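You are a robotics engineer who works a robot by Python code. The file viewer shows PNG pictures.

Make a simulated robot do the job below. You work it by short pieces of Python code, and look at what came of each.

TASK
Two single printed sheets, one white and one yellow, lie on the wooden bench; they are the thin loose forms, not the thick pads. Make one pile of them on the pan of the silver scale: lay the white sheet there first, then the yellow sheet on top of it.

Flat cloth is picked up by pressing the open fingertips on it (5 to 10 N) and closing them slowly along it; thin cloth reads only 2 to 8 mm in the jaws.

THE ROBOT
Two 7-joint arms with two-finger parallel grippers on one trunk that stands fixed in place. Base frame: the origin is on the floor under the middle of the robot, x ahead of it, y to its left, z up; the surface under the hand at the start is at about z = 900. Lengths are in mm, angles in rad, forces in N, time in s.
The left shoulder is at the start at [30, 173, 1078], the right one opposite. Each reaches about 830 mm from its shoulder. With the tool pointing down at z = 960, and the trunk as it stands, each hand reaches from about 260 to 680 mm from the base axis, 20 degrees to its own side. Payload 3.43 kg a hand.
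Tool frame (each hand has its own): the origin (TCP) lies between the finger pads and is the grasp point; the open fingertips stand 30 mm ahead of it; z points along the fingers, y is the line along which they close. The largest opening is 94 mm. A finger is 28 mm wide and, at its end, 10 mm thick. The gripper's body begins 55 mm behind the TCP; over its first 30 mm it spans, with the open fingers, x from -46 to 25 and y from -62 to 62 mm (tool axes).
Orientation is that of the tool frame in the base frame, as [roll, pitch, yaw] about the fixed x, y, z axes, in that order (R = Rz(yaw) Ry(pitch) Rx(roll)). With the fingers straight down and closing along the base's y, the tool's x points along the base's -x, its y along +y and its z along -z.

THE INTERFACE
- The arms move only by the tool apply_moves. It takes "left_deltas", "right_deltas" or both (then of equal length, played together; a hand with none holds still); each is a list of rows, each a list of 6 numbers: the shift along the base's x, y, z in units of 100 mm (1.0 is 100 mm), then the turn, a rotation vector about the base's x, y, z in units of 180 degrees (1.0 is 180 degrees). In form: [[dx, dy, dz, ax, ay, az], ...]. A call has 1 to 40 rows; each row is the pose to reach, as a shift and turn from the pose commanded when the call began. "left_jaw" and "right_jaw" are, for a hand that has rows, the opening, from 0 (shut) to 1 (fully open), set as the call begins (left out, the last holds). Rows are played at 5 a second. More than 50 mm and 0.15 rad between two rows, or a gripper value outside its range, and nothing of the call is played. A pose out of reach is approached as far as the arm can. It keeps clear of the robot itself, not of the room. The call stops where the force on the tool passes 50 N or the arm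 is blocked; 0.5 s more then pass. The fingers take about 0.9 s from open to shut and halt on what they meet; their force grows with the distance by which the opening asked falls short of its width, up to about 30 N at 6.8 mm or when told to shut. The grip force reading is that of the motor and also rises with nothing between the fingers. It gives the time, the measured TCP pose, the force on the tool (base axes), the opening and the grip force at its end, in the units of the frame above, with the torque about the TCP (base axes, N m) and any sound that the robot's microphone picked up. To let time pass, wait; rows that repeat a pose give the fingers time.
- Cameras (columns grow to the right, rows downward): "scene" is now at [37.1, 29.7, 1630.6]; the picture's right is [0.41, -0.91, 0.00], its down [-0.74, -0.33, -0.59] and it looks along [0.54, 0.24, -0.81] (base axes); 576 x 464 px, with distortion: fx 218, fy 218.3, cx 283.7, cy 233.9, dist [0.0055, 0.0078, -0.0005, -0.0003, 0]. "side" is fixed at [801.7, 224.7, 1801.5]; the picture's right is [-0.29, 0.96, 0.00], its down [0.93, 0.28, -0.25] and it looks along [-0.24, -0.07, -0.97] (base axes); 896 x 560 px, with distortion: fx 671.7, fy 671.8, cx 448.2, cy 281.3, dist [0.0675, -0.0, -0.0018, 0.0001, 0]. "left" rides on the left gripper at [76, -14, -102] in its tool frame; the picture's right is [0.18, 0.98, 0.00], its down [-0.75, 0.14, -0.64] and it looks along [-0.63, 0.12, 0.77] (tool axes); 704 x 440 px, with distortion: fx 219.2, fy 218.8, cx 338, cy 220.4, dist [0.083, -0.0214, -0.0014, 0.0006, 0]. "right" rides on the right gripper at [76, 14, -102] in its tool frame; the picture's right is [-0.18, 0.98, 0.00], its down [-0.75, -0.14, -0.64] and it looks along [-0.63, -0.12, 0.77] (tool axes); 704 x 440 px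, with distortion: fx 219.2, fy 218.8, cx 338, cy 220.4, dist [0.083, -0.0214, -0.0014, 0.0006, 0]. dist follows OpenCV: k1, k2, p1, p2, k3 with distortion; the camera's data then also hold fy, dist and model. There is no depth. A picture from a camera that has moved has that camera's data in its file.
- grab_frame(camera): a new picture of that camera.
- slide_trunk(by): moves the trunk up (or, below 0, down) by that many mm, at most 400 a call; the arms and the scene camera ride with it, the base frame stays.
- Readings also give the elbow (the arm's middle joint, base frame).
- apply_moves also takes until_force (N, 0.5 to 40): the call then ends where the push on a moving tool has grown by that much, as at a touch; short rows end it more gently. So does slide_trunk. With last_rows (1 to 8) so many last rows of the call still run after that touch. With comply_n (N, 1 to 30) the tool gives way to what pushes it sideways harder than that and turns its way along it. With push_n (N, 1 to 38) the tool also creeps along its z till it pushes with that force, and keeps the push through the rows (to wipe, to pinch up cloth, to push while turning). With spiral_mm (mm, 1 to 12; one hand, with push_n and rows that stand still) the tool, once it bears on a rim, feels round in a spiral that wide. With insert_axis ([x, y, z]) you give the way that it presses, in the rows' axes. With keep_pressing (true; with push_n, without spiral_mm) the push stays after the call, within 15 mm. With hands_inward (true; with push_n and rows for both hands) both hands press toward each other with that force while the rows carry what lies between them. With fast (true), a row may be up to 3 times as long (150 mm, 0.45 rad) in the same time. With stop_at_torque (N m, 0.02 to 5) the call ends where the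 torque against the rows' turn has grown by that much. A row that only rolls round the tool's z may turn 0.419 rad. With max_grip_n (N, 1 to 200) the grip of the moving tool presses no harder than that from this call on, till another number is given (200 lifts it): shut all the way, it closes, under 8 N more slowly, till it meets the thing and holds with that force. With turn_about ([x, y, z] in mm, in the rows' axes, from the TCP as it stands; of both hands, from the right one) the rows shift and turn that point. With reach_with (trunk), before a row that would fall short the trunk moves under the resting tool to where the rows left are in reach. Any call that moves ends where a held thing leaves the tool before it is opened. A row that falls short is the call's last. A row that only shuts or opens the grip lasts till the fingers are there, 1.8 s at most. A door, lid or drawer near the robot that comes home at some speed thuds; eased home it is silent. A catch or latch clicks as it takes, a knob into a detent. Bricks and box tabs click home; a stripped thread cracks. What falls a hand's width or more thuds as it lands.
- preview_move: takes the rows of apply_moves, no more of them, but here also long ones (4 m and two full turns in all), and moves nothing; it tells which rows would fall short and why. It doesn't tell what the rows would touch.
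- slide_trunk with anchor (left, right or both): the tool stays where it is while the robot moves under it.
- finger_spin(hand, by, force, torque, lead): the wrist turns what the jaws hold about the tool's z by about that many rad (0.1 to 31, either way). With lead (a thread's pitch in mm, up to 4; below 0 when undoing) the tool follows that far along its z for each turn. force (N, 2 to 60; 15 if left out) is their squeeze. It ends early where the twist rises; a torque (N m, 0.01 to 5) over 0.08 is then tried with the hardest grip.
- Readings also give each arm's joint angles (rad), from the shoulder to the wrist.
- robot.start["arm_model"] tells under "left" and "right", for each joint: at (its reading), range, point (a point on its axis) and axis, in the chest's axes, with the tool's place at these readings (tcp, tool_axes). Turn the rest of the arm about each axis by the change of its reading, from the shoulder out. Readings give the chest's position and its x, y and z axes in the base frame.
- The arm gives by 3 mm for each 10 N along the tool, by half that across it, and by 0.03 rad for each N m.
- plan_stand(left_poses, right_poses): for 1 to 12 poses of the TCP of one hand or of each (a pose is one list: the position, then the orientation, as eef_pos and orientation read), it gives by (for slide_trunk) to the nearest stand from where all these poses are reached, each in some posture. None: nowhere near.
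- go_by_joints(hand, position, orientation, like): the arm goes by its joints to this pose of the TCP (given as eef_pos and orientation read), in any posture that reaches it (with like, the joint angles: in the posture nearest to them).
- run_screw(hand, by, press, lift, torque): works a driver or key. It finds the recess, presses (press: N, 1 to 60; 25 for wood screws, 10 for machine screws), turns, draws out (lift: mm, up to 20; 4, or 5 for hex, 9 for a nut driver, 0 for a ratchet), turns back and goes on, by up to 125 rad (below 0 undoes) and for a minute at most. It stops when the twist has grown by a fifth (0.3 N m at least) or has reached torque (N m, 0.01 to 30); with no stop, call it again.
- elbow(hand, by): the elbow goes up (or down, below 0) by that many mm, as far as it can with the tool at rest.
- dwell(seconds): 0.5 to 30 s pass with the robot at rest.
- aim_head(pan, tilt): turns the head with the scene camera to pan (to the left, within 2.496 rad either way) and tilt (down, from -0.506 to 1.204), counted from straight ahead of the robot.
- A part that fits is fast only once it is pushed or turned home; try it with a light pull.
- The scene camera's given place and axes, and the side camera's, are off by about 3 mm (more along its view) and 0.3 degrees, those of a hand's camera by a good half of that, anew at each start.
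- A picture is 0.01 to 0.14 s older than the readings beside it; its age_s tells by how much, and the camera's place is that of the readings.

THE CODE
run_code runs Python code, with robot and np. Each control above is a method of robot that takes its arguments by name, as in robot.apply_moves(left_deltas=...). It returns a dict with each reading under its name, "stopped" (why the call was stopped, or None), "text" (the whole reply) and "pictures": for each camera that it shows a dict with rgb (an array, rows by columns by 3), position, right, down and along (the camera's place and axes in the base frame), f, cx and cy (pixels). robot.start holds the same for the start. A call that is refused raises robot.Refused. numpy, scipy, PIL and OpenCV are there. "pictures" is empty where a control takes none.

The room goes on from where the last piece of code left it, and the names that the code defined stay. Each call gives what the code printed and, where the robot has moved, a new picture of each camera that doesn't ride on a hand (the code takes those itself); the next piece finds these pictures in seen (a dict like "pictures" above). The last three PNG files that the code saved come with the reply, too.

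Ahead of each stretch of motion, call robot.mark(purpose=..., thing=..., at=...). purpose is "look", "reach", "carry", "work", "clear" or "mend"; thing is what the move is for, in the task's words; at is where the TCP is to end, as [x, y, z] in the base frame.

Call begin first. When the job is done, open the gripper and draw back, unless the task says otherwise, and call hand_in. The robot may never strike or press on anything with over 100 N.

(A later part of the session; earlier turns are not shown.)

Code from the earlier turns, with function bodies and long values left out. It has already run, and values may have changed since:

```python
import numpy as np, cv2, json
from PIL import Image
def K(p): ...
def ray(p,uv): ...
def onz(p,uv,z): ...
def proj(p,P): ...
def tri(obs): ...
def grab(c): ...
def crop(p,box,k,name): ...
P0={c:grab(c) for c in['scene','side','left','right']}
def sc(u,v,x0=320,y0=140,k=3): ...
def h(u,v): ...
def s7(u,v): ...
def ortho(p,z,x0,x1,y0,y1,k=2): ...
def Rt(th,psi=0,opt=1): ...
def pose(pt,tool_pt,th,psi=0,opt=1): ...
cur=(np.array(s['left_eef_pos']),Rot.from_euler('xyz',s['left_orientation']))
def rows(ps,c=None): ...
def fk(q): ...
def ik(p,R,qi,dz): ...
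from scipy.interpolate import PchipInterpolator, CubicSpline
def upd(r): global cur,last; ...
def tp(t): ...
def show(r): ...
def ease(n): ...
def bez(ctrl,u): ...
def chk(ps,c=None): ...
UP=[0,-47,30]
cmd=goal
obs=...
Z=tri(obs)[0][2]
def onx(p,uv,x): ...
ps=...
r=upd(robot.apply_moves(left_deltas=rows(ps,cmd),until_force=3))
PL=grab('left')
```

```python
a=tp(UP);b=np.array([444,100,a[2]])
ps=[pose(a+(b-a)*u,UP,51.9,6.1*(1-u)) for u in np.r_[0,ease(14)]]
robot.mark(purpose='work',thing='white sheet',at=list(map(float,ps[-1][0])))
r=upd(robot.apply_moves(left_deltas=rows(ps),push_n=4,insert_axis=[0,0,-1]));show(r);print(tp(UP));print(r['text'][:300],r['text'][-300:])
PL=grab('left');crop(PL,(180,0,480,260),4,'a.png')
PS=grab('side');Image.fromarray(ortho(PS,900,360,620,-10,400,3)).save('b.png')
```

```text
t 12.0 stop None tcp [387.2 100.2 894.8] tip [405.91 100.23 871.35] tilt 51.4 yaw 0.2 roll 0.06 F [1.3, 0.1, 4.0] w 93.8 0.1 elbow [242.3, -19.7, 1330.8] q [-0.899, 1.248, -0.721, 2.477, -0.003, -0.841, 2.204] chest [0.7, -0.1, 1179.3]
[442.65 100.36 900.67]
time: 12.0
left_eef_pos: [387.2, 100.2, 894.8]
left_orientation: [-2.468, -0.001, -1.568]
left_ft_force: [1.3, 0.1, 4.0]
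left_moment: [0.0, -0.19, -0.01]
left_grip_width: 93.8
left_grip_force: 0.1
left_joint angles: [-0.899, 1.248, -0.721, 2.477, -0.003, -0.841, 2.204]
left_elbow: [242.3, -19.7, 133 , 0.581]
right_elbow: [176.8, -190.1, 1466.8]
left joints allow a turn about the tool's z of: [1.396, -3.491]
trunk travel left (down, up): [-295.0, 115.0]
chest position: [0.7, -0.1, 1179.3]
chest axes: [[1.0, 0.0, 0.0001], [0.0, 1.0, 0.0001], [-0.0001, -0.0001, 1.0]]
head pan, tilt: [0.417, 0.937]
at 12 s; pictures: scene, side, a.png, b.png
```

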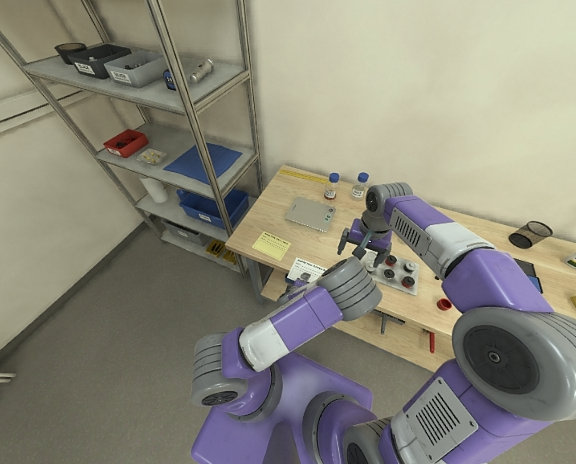

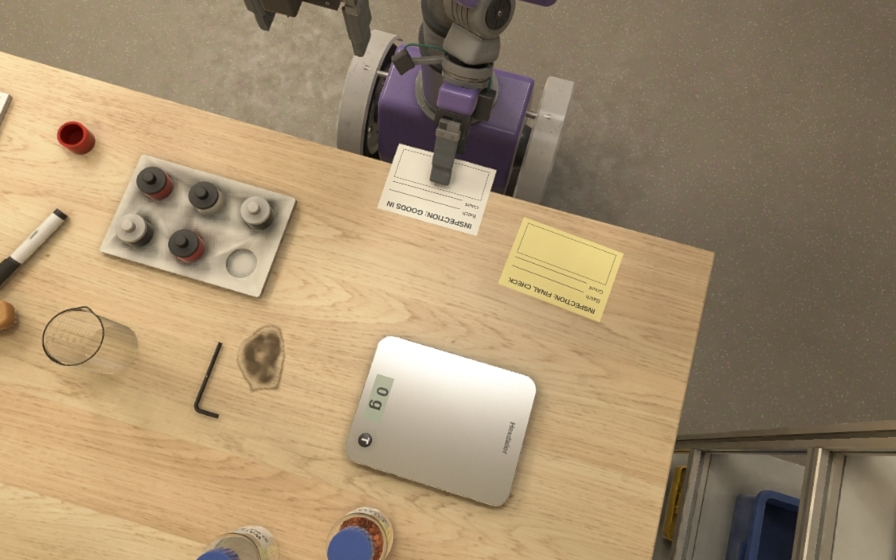

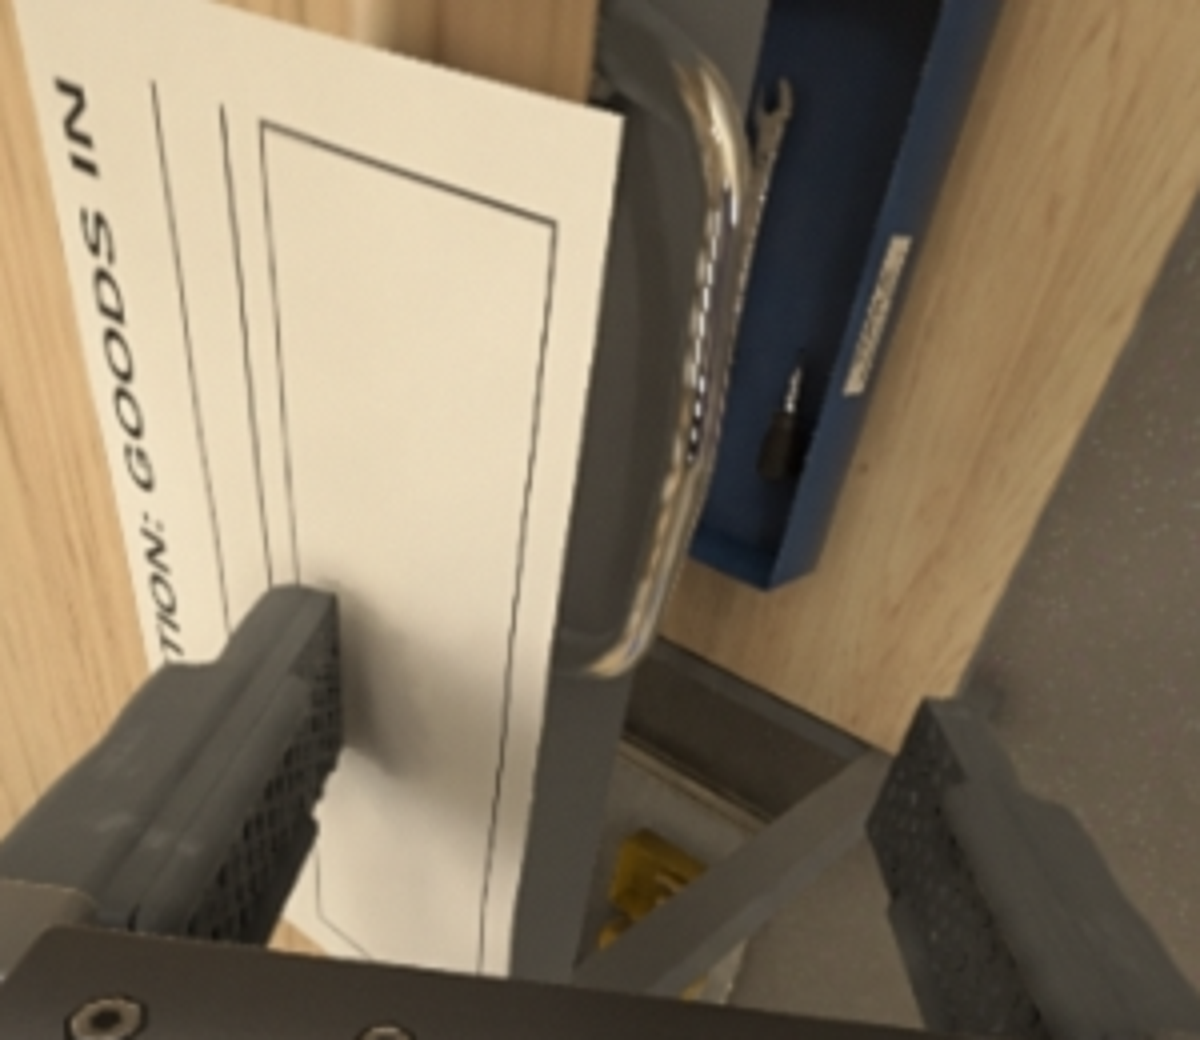

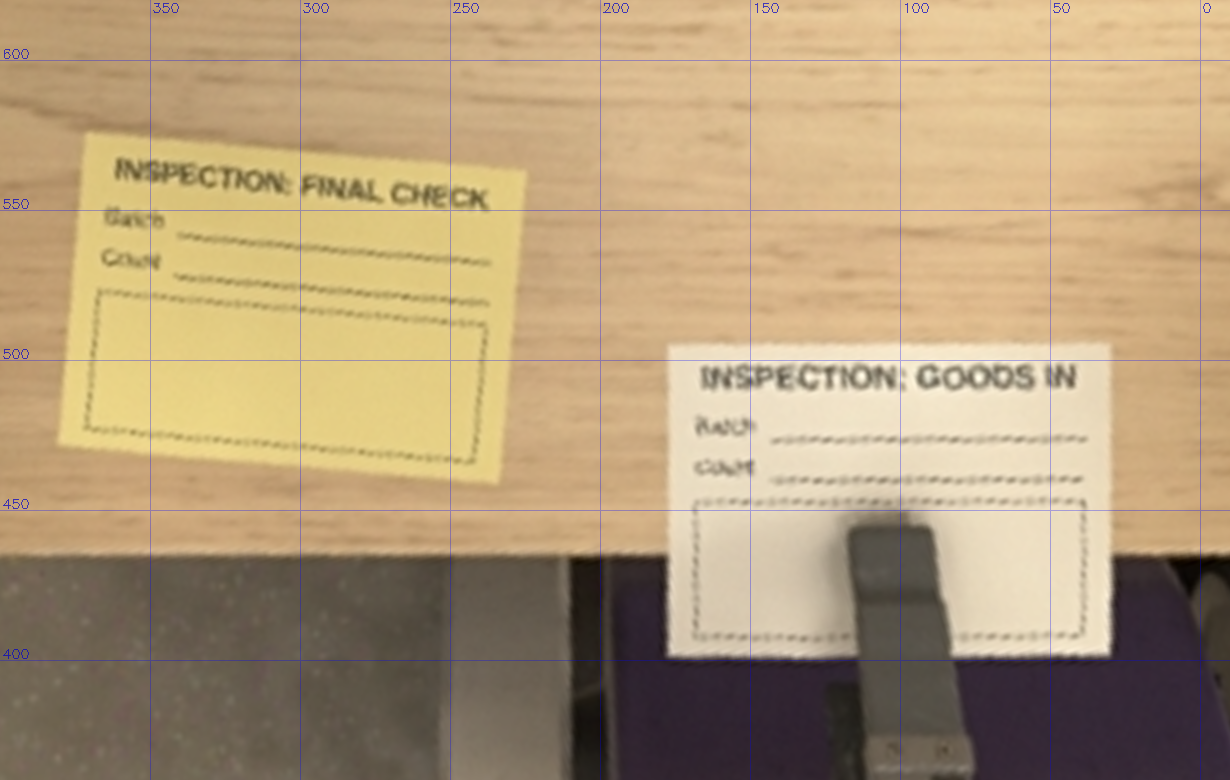

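```python
TIP=[0,0,30]
a=tp(TIP);b=np.array([427,100.5,900.3])
ps=[pose(bez([a,[a[0]+6,a[1],a[2]+18],b],u),TIP,51.4+(8-51.4)*u,0) for u in ease(10)]
chk(ps);print([(p+R.apply(UP)).round(1) for p,R in ps])
pv=robot.preview_move(left_deltas=rows(ps));print(pv['text'])
if 'every row' in pv['text']:
    robot.mark(purpose='reach',thing='white sheet',at=list(map(float,ps[-1][0])))
    r=upd(robot.apply_moves(left_deltas=rows(ps)));show(r)
    PL=grab('left');crop(PL,(180,0,480,260),4,'a.png')
    PS=grab('side');Image.fromarray(ortho(PS,900,360,620,-10,400,3)).save('b.png')
```

```text
rows 10 max step 2.5039133078206284 0.11703599872317397
[array([442.4, 100.2, 902.2]), array([441.7, 100.2, 906.6]), array([440.5, 100.2, 913.1]), array([439. , 100.3, 920.8]), array([437.5, 100.3, 928.4]), array([436. , 100.3, 935.2]), array([434.9, 100.4, 940.4]), array([434.1, 100.5, 944.1]), array([433.7, 100.5, 946.2]), array([433.5, 100.5, 946.8])]
every row is in reach
t 14.3 stop None tcp [396.  101.4 902.4] tip [425.66 101.4  897.88] tilt 8.7 yaw -0.0 roll -0.11 F [0.0, -0.7, -0.7] w 93.8 0.1 elbow [238.4, -75.8, 1169.7] q [-0.904, 1.766, -0.538, 2.358, 0.754, -1.677, 2.283] chest [0.8, -0.0, 1179.4]
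at 14 s; pictures: scene, side, a.png, b.png
```

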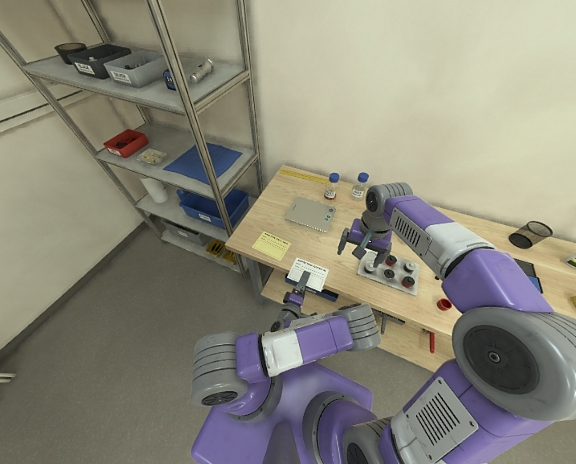

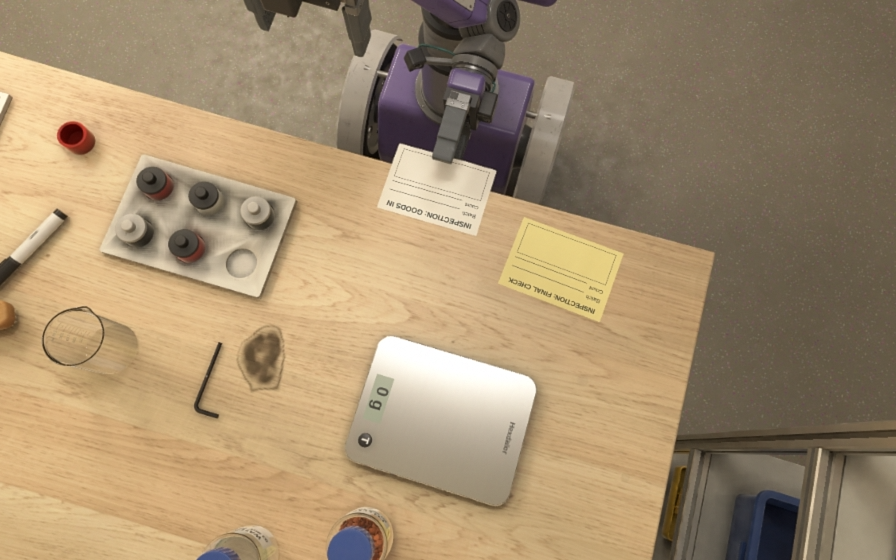

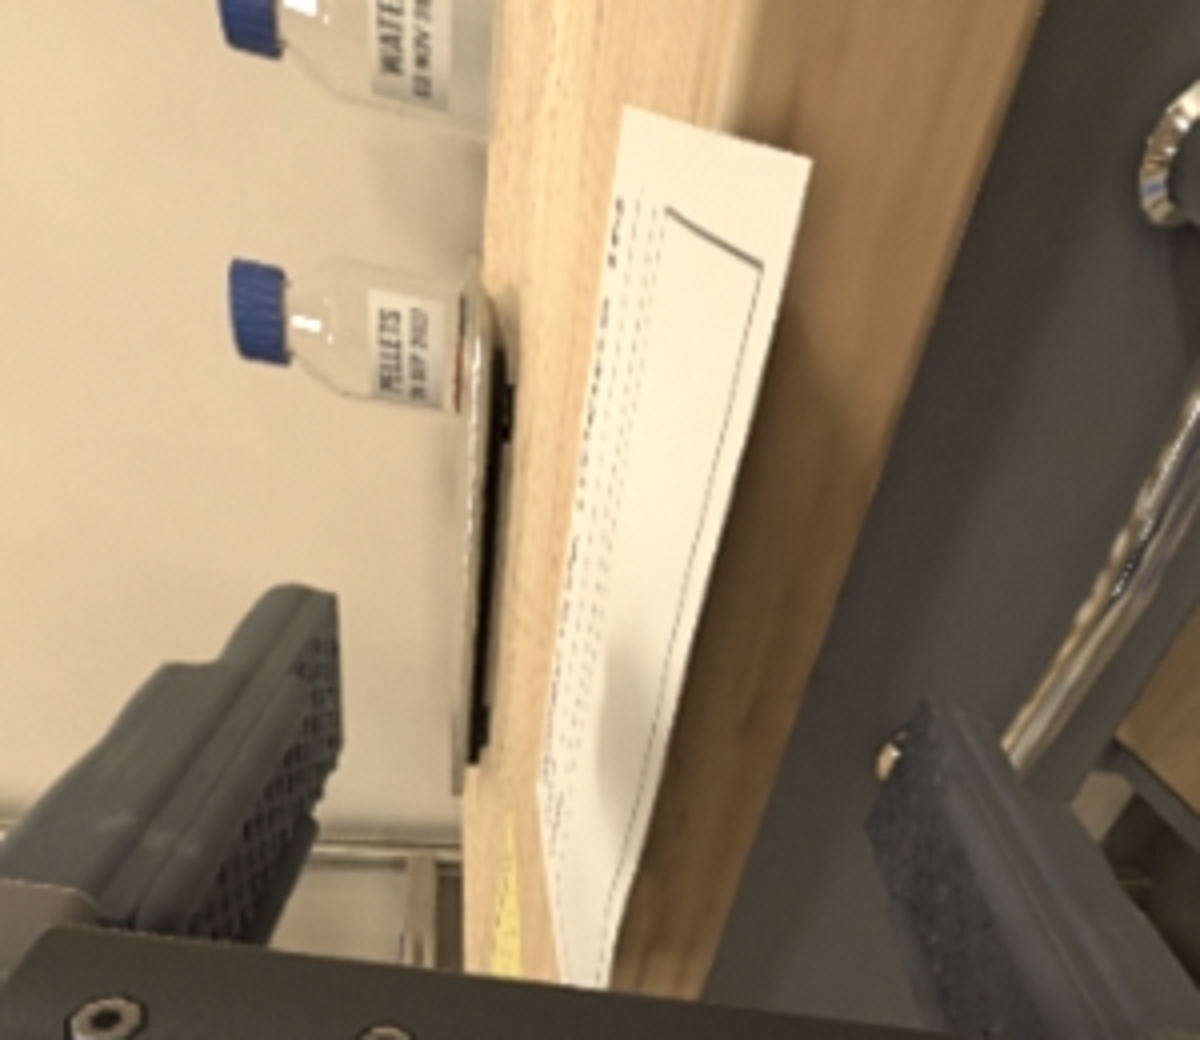

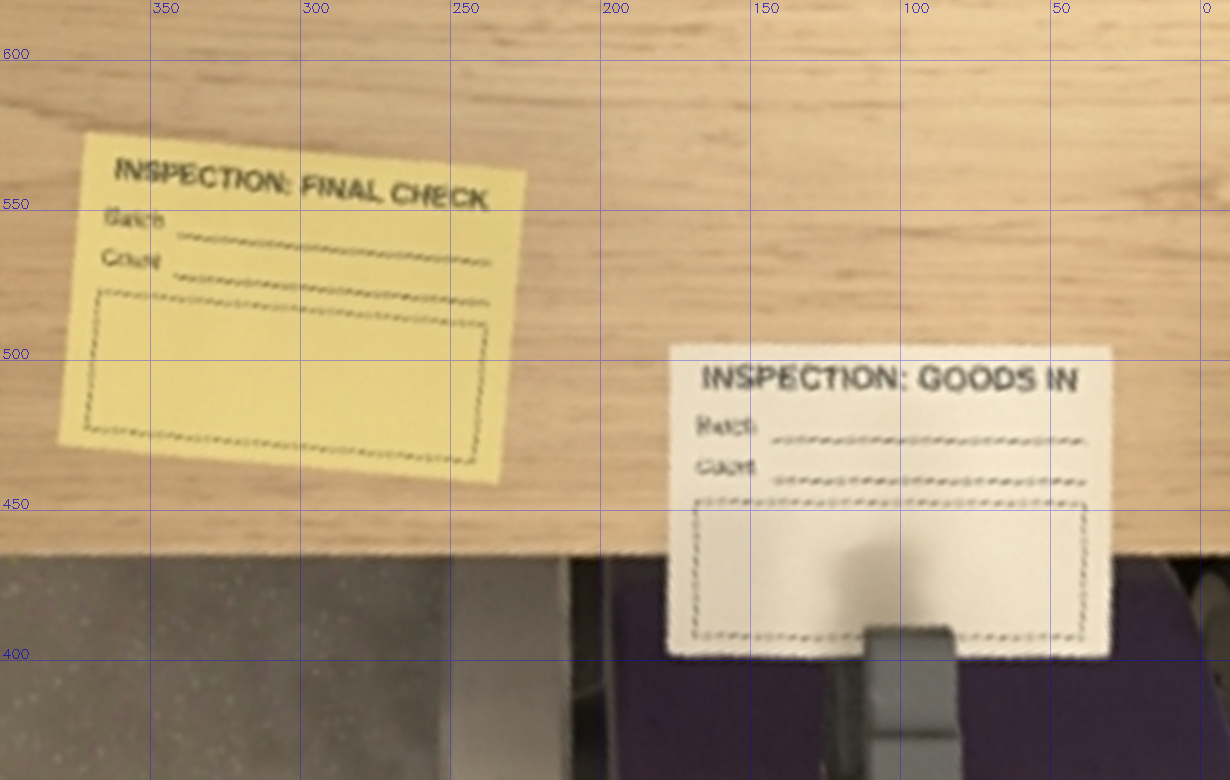

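```python
robot.mark(purpose='reach',thing='white sheet',at=list(map(float,cur[0]+[1,0,4])))
r=upd(robot.apply_moves(left_deltas=[[.005,0,.02,0,0,0]]+[[.01,0,.04,0,0,0]]*2,left_jaw=0));show(r)
PL=grab('left');crop(PL,(180,0,480,260),4,'a.png')
PS=grab('side');Image.fromarray(ortho(PS,900,360,620,-10,400,3)).save('b.png')
```

```text
t 15.3 stop None tcp [397.7 101.4 906.4] tip [427.36 101.41 901.91] tilt 8.6 yaw -0.0 roll -0.23 F [0.2, -1.1, -0.8] w 1.6 22.4 elbow [236.0, -77.2, 1175.5] q [-0.908, 1.754, -0.543, 2.367, 0.749, -1.674, 2.283] chest [0.8, -0.0, 1179.4]
at 15 s; pictures: scene, side, a.png, b.png
```

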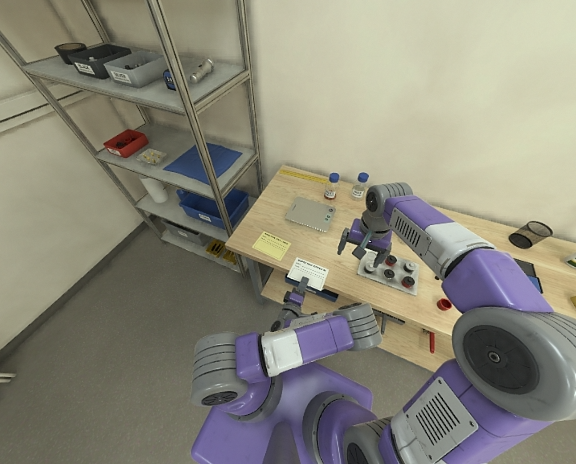

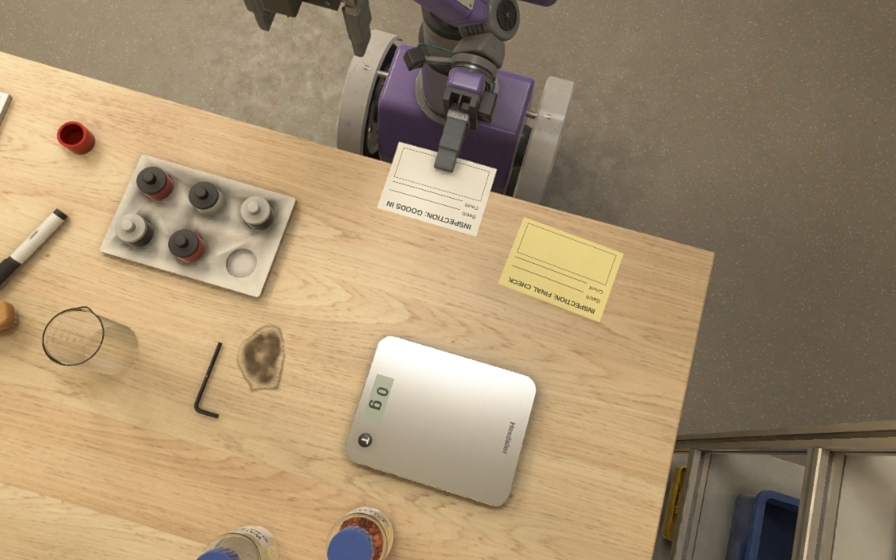

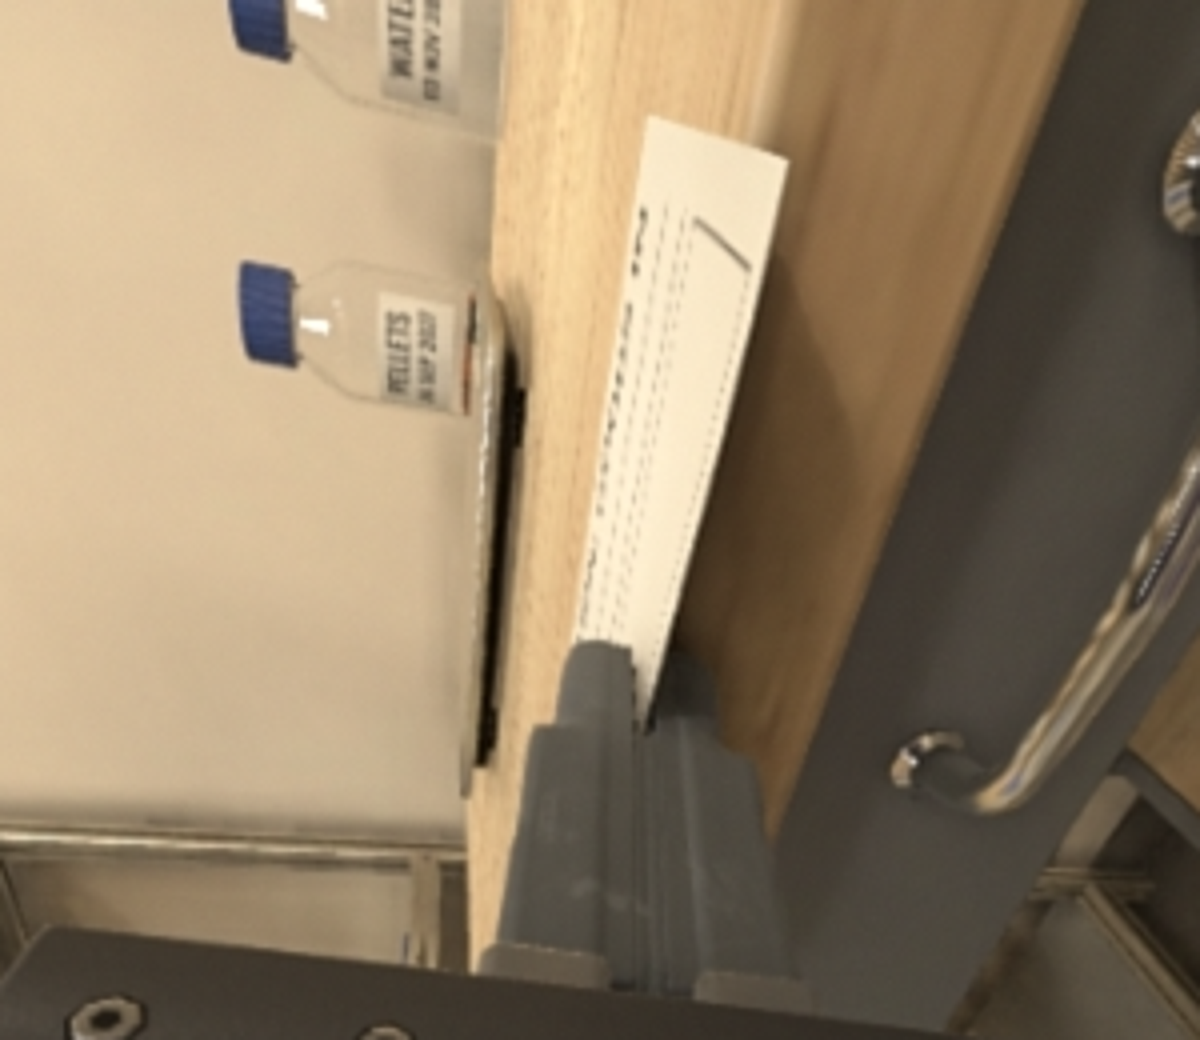

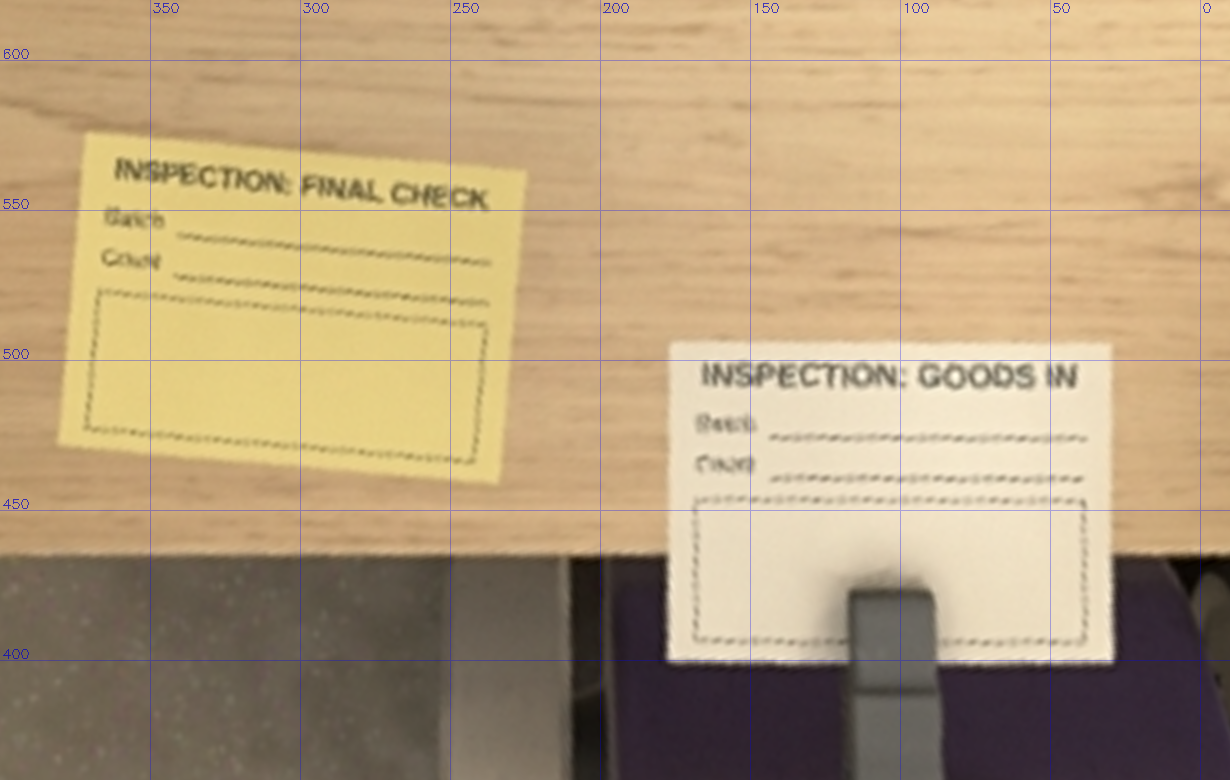

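```python
a=tp(TIP);ctrl=[a,[432,102,1005],[560,170,1020],[722,213,985]]
ps=[pose(bez(ctrl,u),TIP,8.6+(17-8.6)*u,0) for u in ease(18)]
chk(ps);print([(p+R.apply([0,62,-55]))[[0,2]].round() for p,R in ps])
pv=robot.preview_move(left_deltas=rows(ps));print(pv['text'])
if 'every row' in pv['text']:
    robot.mark(purpose='carry',thing='white sheet',at=list(map(float,ps[-1][0])))
    r=upd(robot.apply_moves(left_deltas=rows(ps)));show(r)
    PL=grab('left');crop(PL,(220,0,520,260),4,'a.png')
    PS=grab('side');Image.fromarray(ortho(PS,918,600,880,20,400,3)).save('b.png')
    PC=grab('scene');crop(PC,(250,160,370,270),9,'c.png')
```

```text
rows 18 max step 34.1229376960278 0.012729076249579375
[array([334., 856.]), array([335., 863.]), array([336., 874.]), array([340., 888.]), array([347., 903.]), array([358., 918.]), array([373., 932.]), array([394., 944.]), array([419., 954.]), array([448., 960.]), array([479., 963.]), array([510., 963.]), array([540., 962.]), array([568., 959.]), array([591., 956.]), array([608., 953.]), array([619., 951.]), array([623., 951.])]
every row is in reach
t 19.4 stop None tcp [693.1 211.2 992.9] tip [721.79 211.13 984.14] tilt 17.0 yaw -0.1 roll 0.06 F [0.1, 0.3, -0.7] w 1.6 29.9 elbow [325.8, 62.8, 1250.8] q [-0.504, 1.431, -1.087, 1.587, -0.115, -0.862, 2.382] chest [0.8, -0.0, 1179.4]
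at 19 s; pictures: scene, side, a.png, b.png, c.png
```

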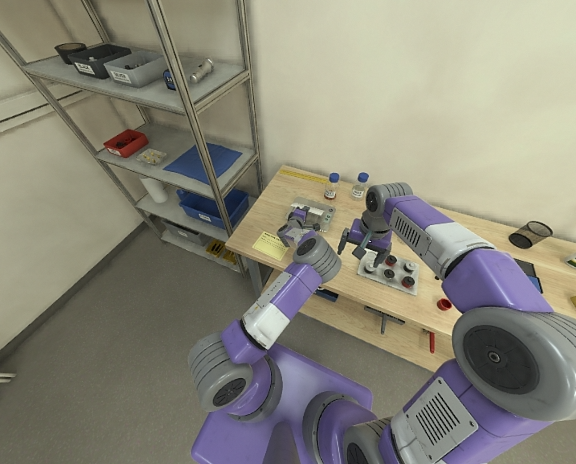

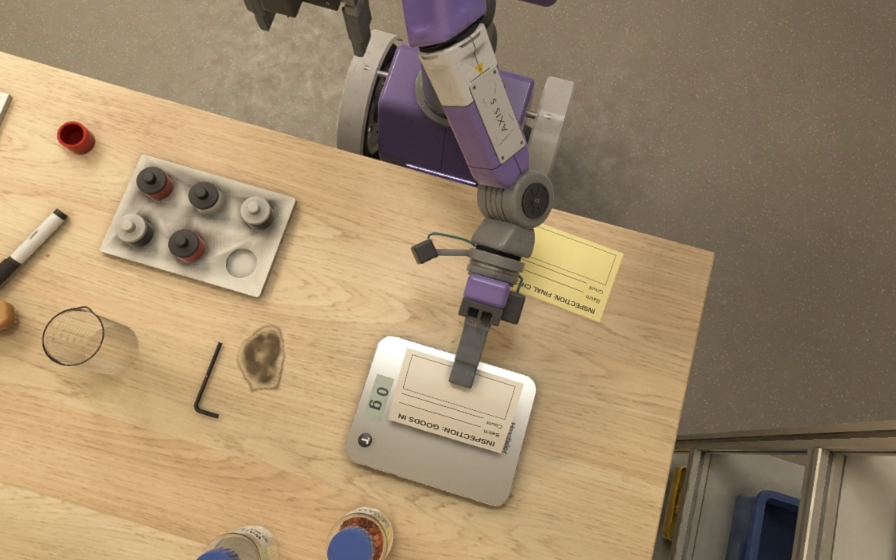

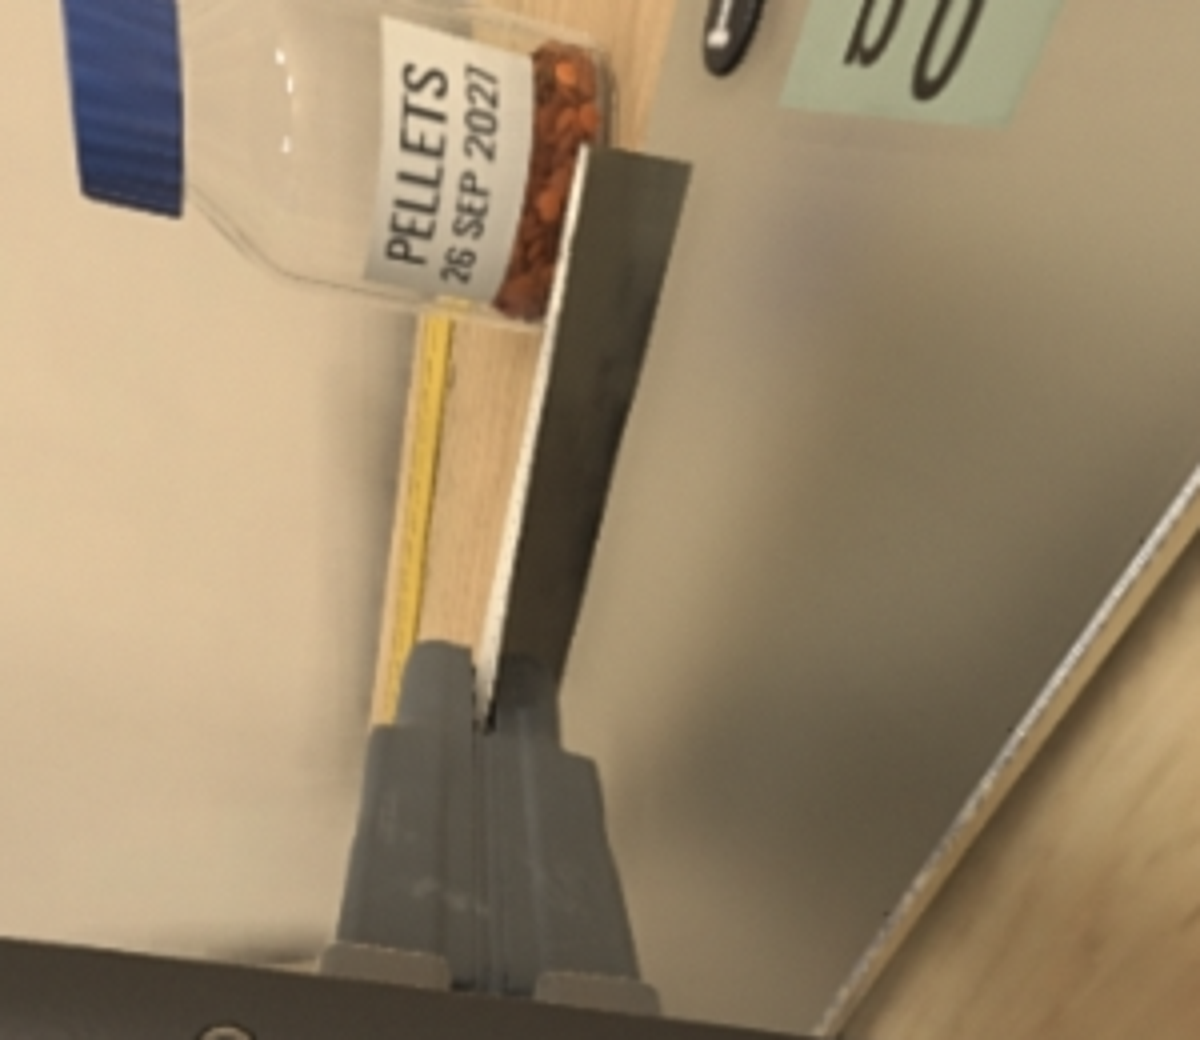

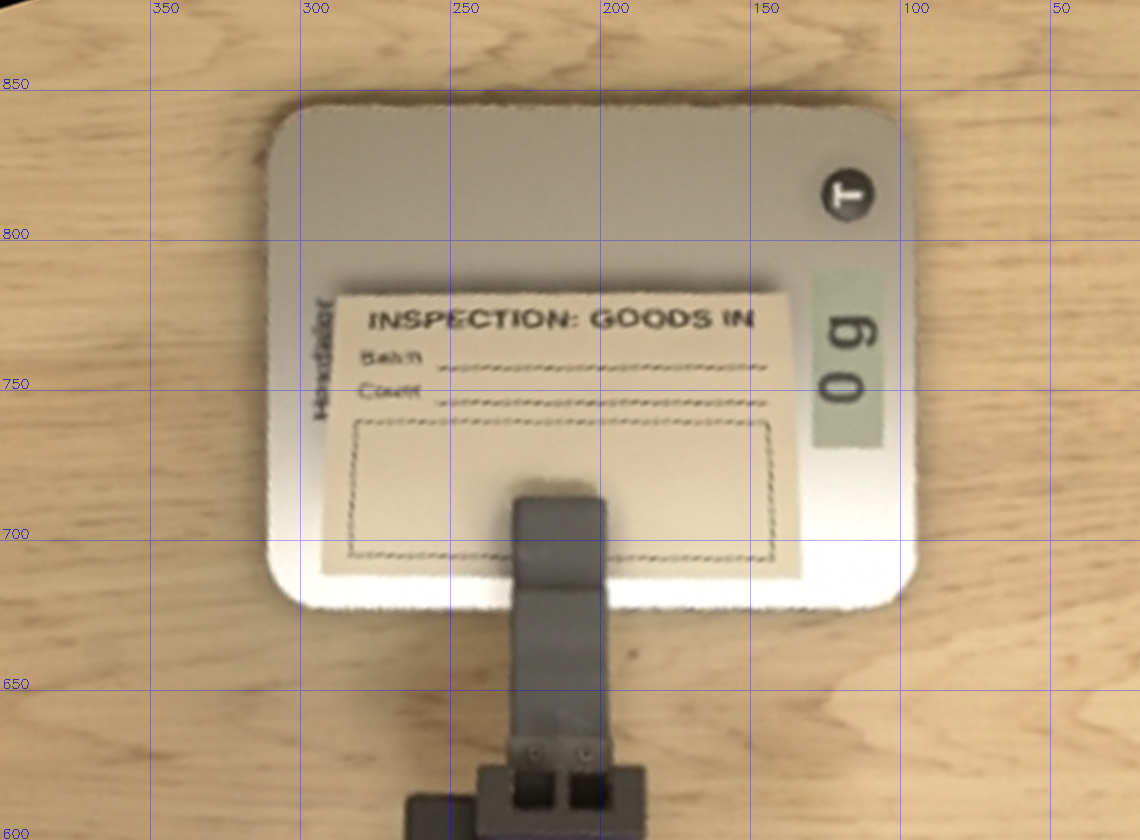

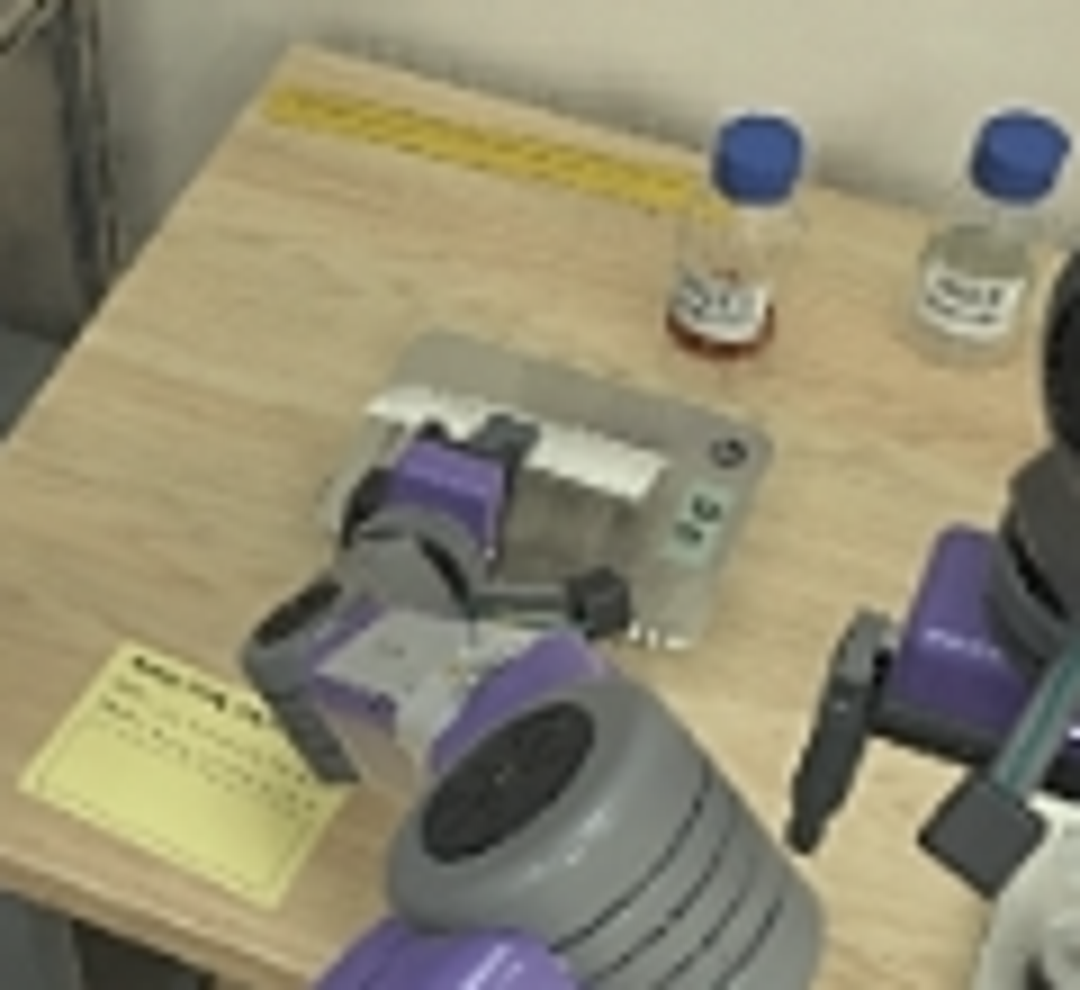

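```python
def so(u,v,z=918,x1=880,y1=400,k=3): return proj(PS,[x1-v/k,y1-u/k,z])[0]
print('far corner',tri([(PL,sc(692,165,220,0,4)),(PS,so(787,293))]))
print('near corner',tri([(PL,sc(588,145,220,0,4)),(PS,so(802,577))]))
print('disp',tri([(PL,sc(779,104,220,0,4)),(PS,so(813,270))]),tri([(PL,sc(1008,127,220,0,4)),(PS,so(813,447))]))
print('pan edge',onz(PL,sc(1195,470,220,0,4),918),onz(PL,sc(822,1030,220,0,4),918))
```

```text
far corner (array([782.97, 136.6 , 939.78]), [3.2, 3.2])
near corner (array([697.76, 137.46, 995.37]), [3.2, 3.2])
disp (array([790.09, 126.28, 922.35]), [3.2, 3.2]) (array([731.39, 126.39, 922.64]), [3.1, 3.1])
pan edge [682.74 150.51 918.  ] [681.16 250.68 918.  ]
at 19 s; pictures: none, as the robot has not moved
```

```python
def spl(way,n,tool=TIP):
    way=np.array(way,float);d=np.r_[0,np.cumsum(np.linalg.norm(np.diff(way,axis=0),axis=1))];cs=CubicSpline(d/d[-1],way,bc_type='natural')
    return [pose(w[:3],tool,w[3],w[4]) for w in cs(ease(n))]
a=tp(TIP)
ps=spl([[*a,17,0],[739,213,981,17,0],[750,214,969,18,0],[744,214,955,21,0],[737,214,941.5,25,0]],12)
chk(ps);print([(p+R.apply([0,62,-55]))[[0,2]].round() for p,R in ps])
robot.mark(purpose='carry',thing='white sheet',at=list(map(float,ps[-1][0])))
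r=upd(robot.apply_moves(left_deltas=rows(ps)));show(r)
def look():
    global PL,PS
    PL=grab('left');crop(PL,(220,0,520,260),4,'a.png')
    PS=grab('side');Image.fromarray(ortho(PS,920,600,880,20,400,3)).save('b.png')
look()
```

```text
rows 12 max step 8.538822990035108 0.0298133832754187
[array([623., 950.]), array([627., 949.]), array([632., 949.]), array([638., 947.]), array([645., 943.]), array([650., 937.]), array([648., 932.]), array([643., 928.]), array([639., 925.]), array([636., 923.]), array([634., 922.]), array([634., 921.])]
t 22.1 stop None tcp [710.2 213.8 956. ] tip [737.44 213.91 943.43] tilt 24.8 yaw 0.0 roll -0.40 F [0.2, -0.5, 1.1] w 1.6 30.3 elbow [333.3, 83.1, 1233.8] q [-0.421, 1.443, -1.035, 1.433, -0.258, -0.684, 2.44] chest [0.8, -0.0, 1179.1]
at 22 s; pictures: scene, side, a.png, b.png
```

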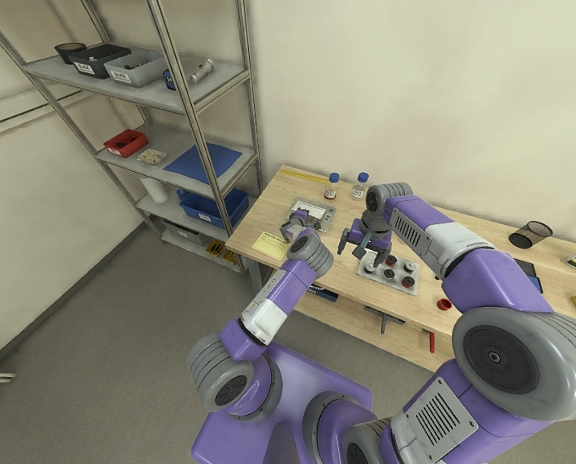

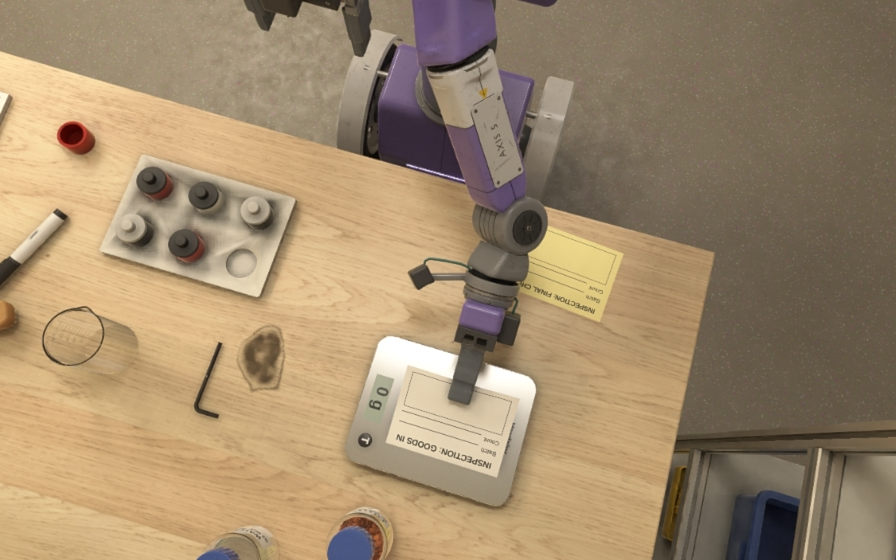

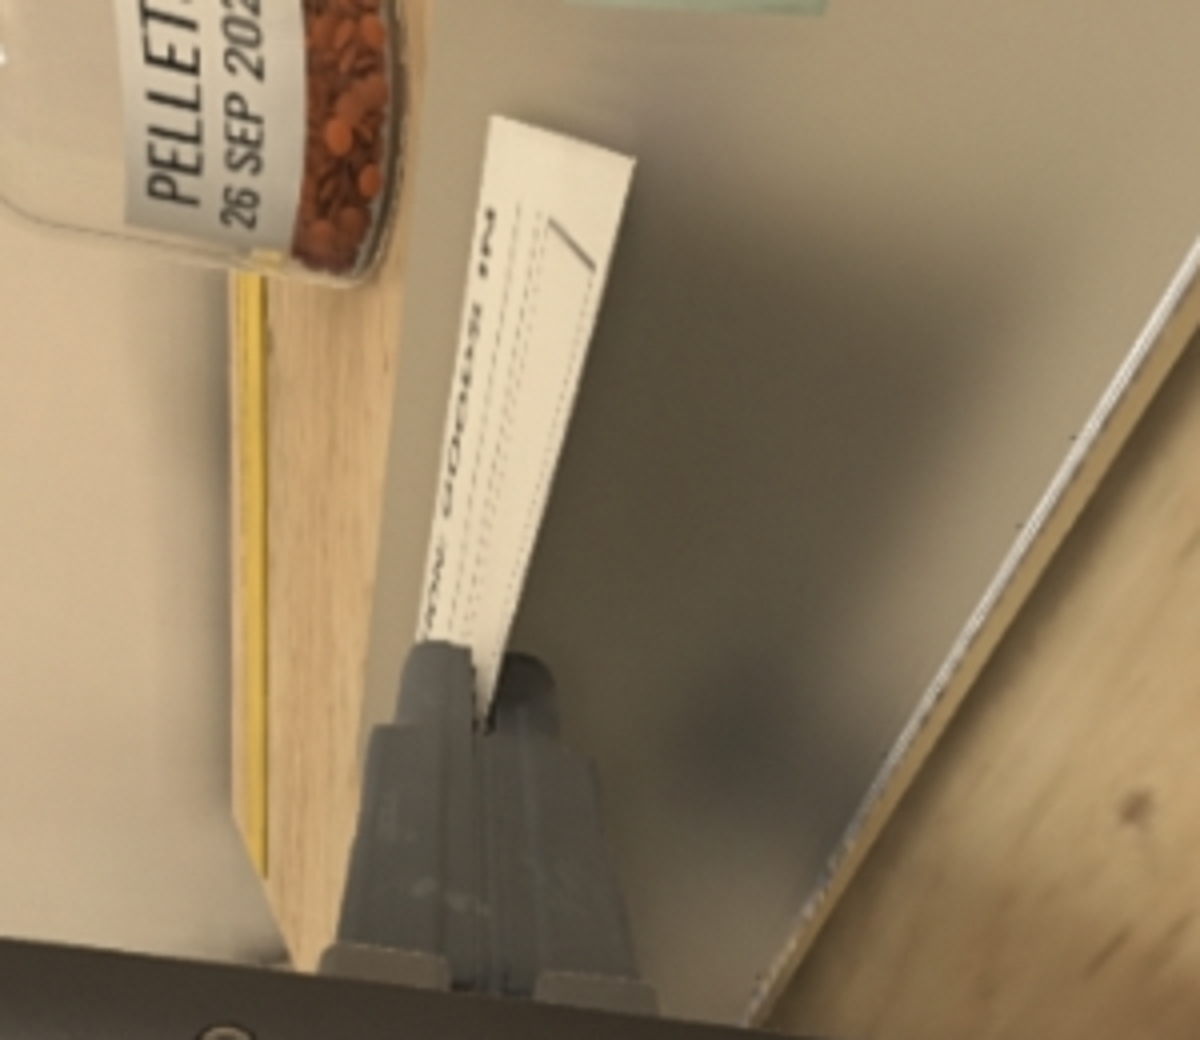

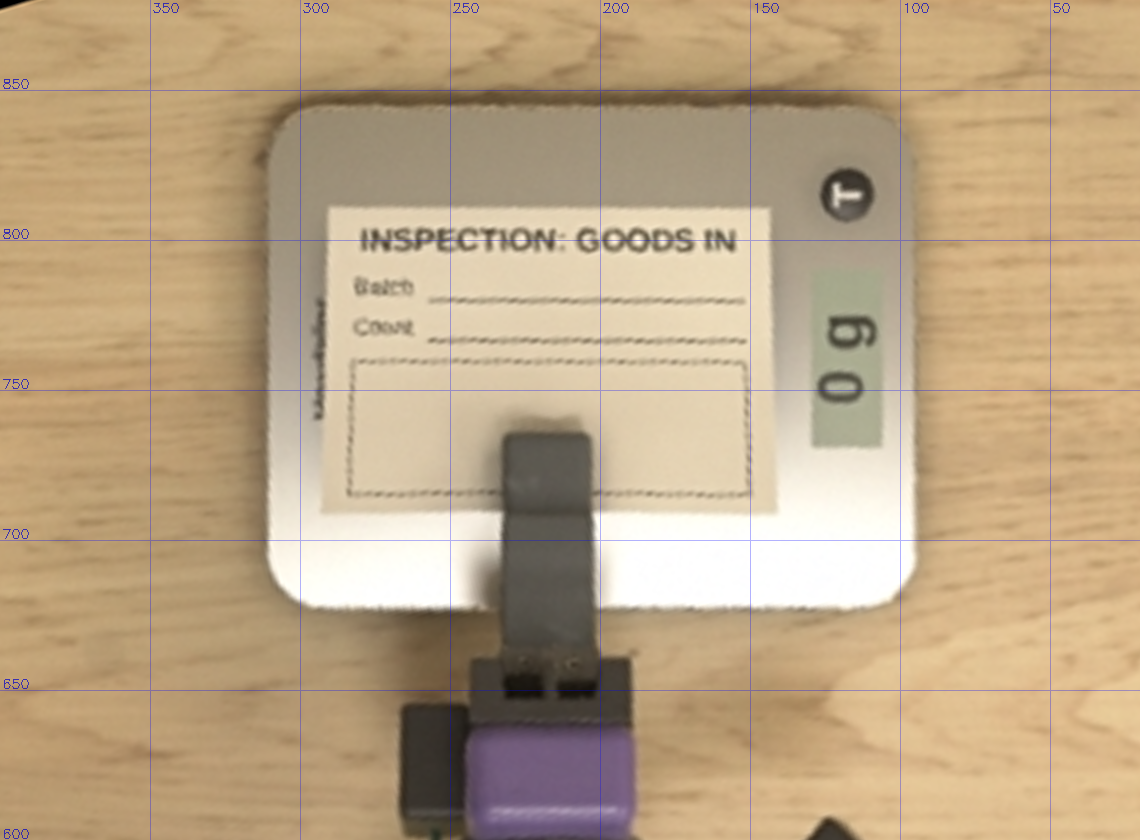

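```python
LT=[0,8,30];a=tp(LT);print(a)
ps=[cur]+spl([[*a,24.8,0],[724,a[1],934,42,0],[712,a[1],933,52,0],[696,a[1],933.5,55,0]],10,LT)
chk(ps);print([(p+R.apply([0,18,30]))[[0,2]].round() for p,R in ps])
pv=robot.preview_move(left_deltas=rows(ps));print(pv['text'])
if 'every row' in pv['text']:
    robot.mark(purpose='clear',thing='white sheet',at=list(map(float,ps[-1][0])))
    r=upd(robot.apply_moves(left_deltas=rows(ps),left_jaw=0.17));show(r);look()
```

```text
[734.09 213.96 936.17]
rows 11 max step 5.506363691038522 0.10753500376097865
[array([730., 927.]), array([729., 927.]), array([727., 927.]), array([724., 927.]), array([719., 927.]), array([713., 927.]), array([706., 927.]), array([699., 927.]), array([693., 927.]), array([689., 928.]), array([688., 928.])]
every row is in reach
t 25.5 stop None tcp [684.7 216.2 962.9] tip [701.73 216.29 938.2 ] tilt 55.4 yaw 0.4 roll 0.06 F [0.0, 0.6, -0.2] w 15.7 0.1 elbow [316.8, 267.4, 1293.0] q [0.194, 1.023, 0.161, 1.267, -1.096, 0.372, 2.26] chest [0.5, -1.0, 1177.4]
at 26 s; pictures: scene, side, a.png, b.png
```

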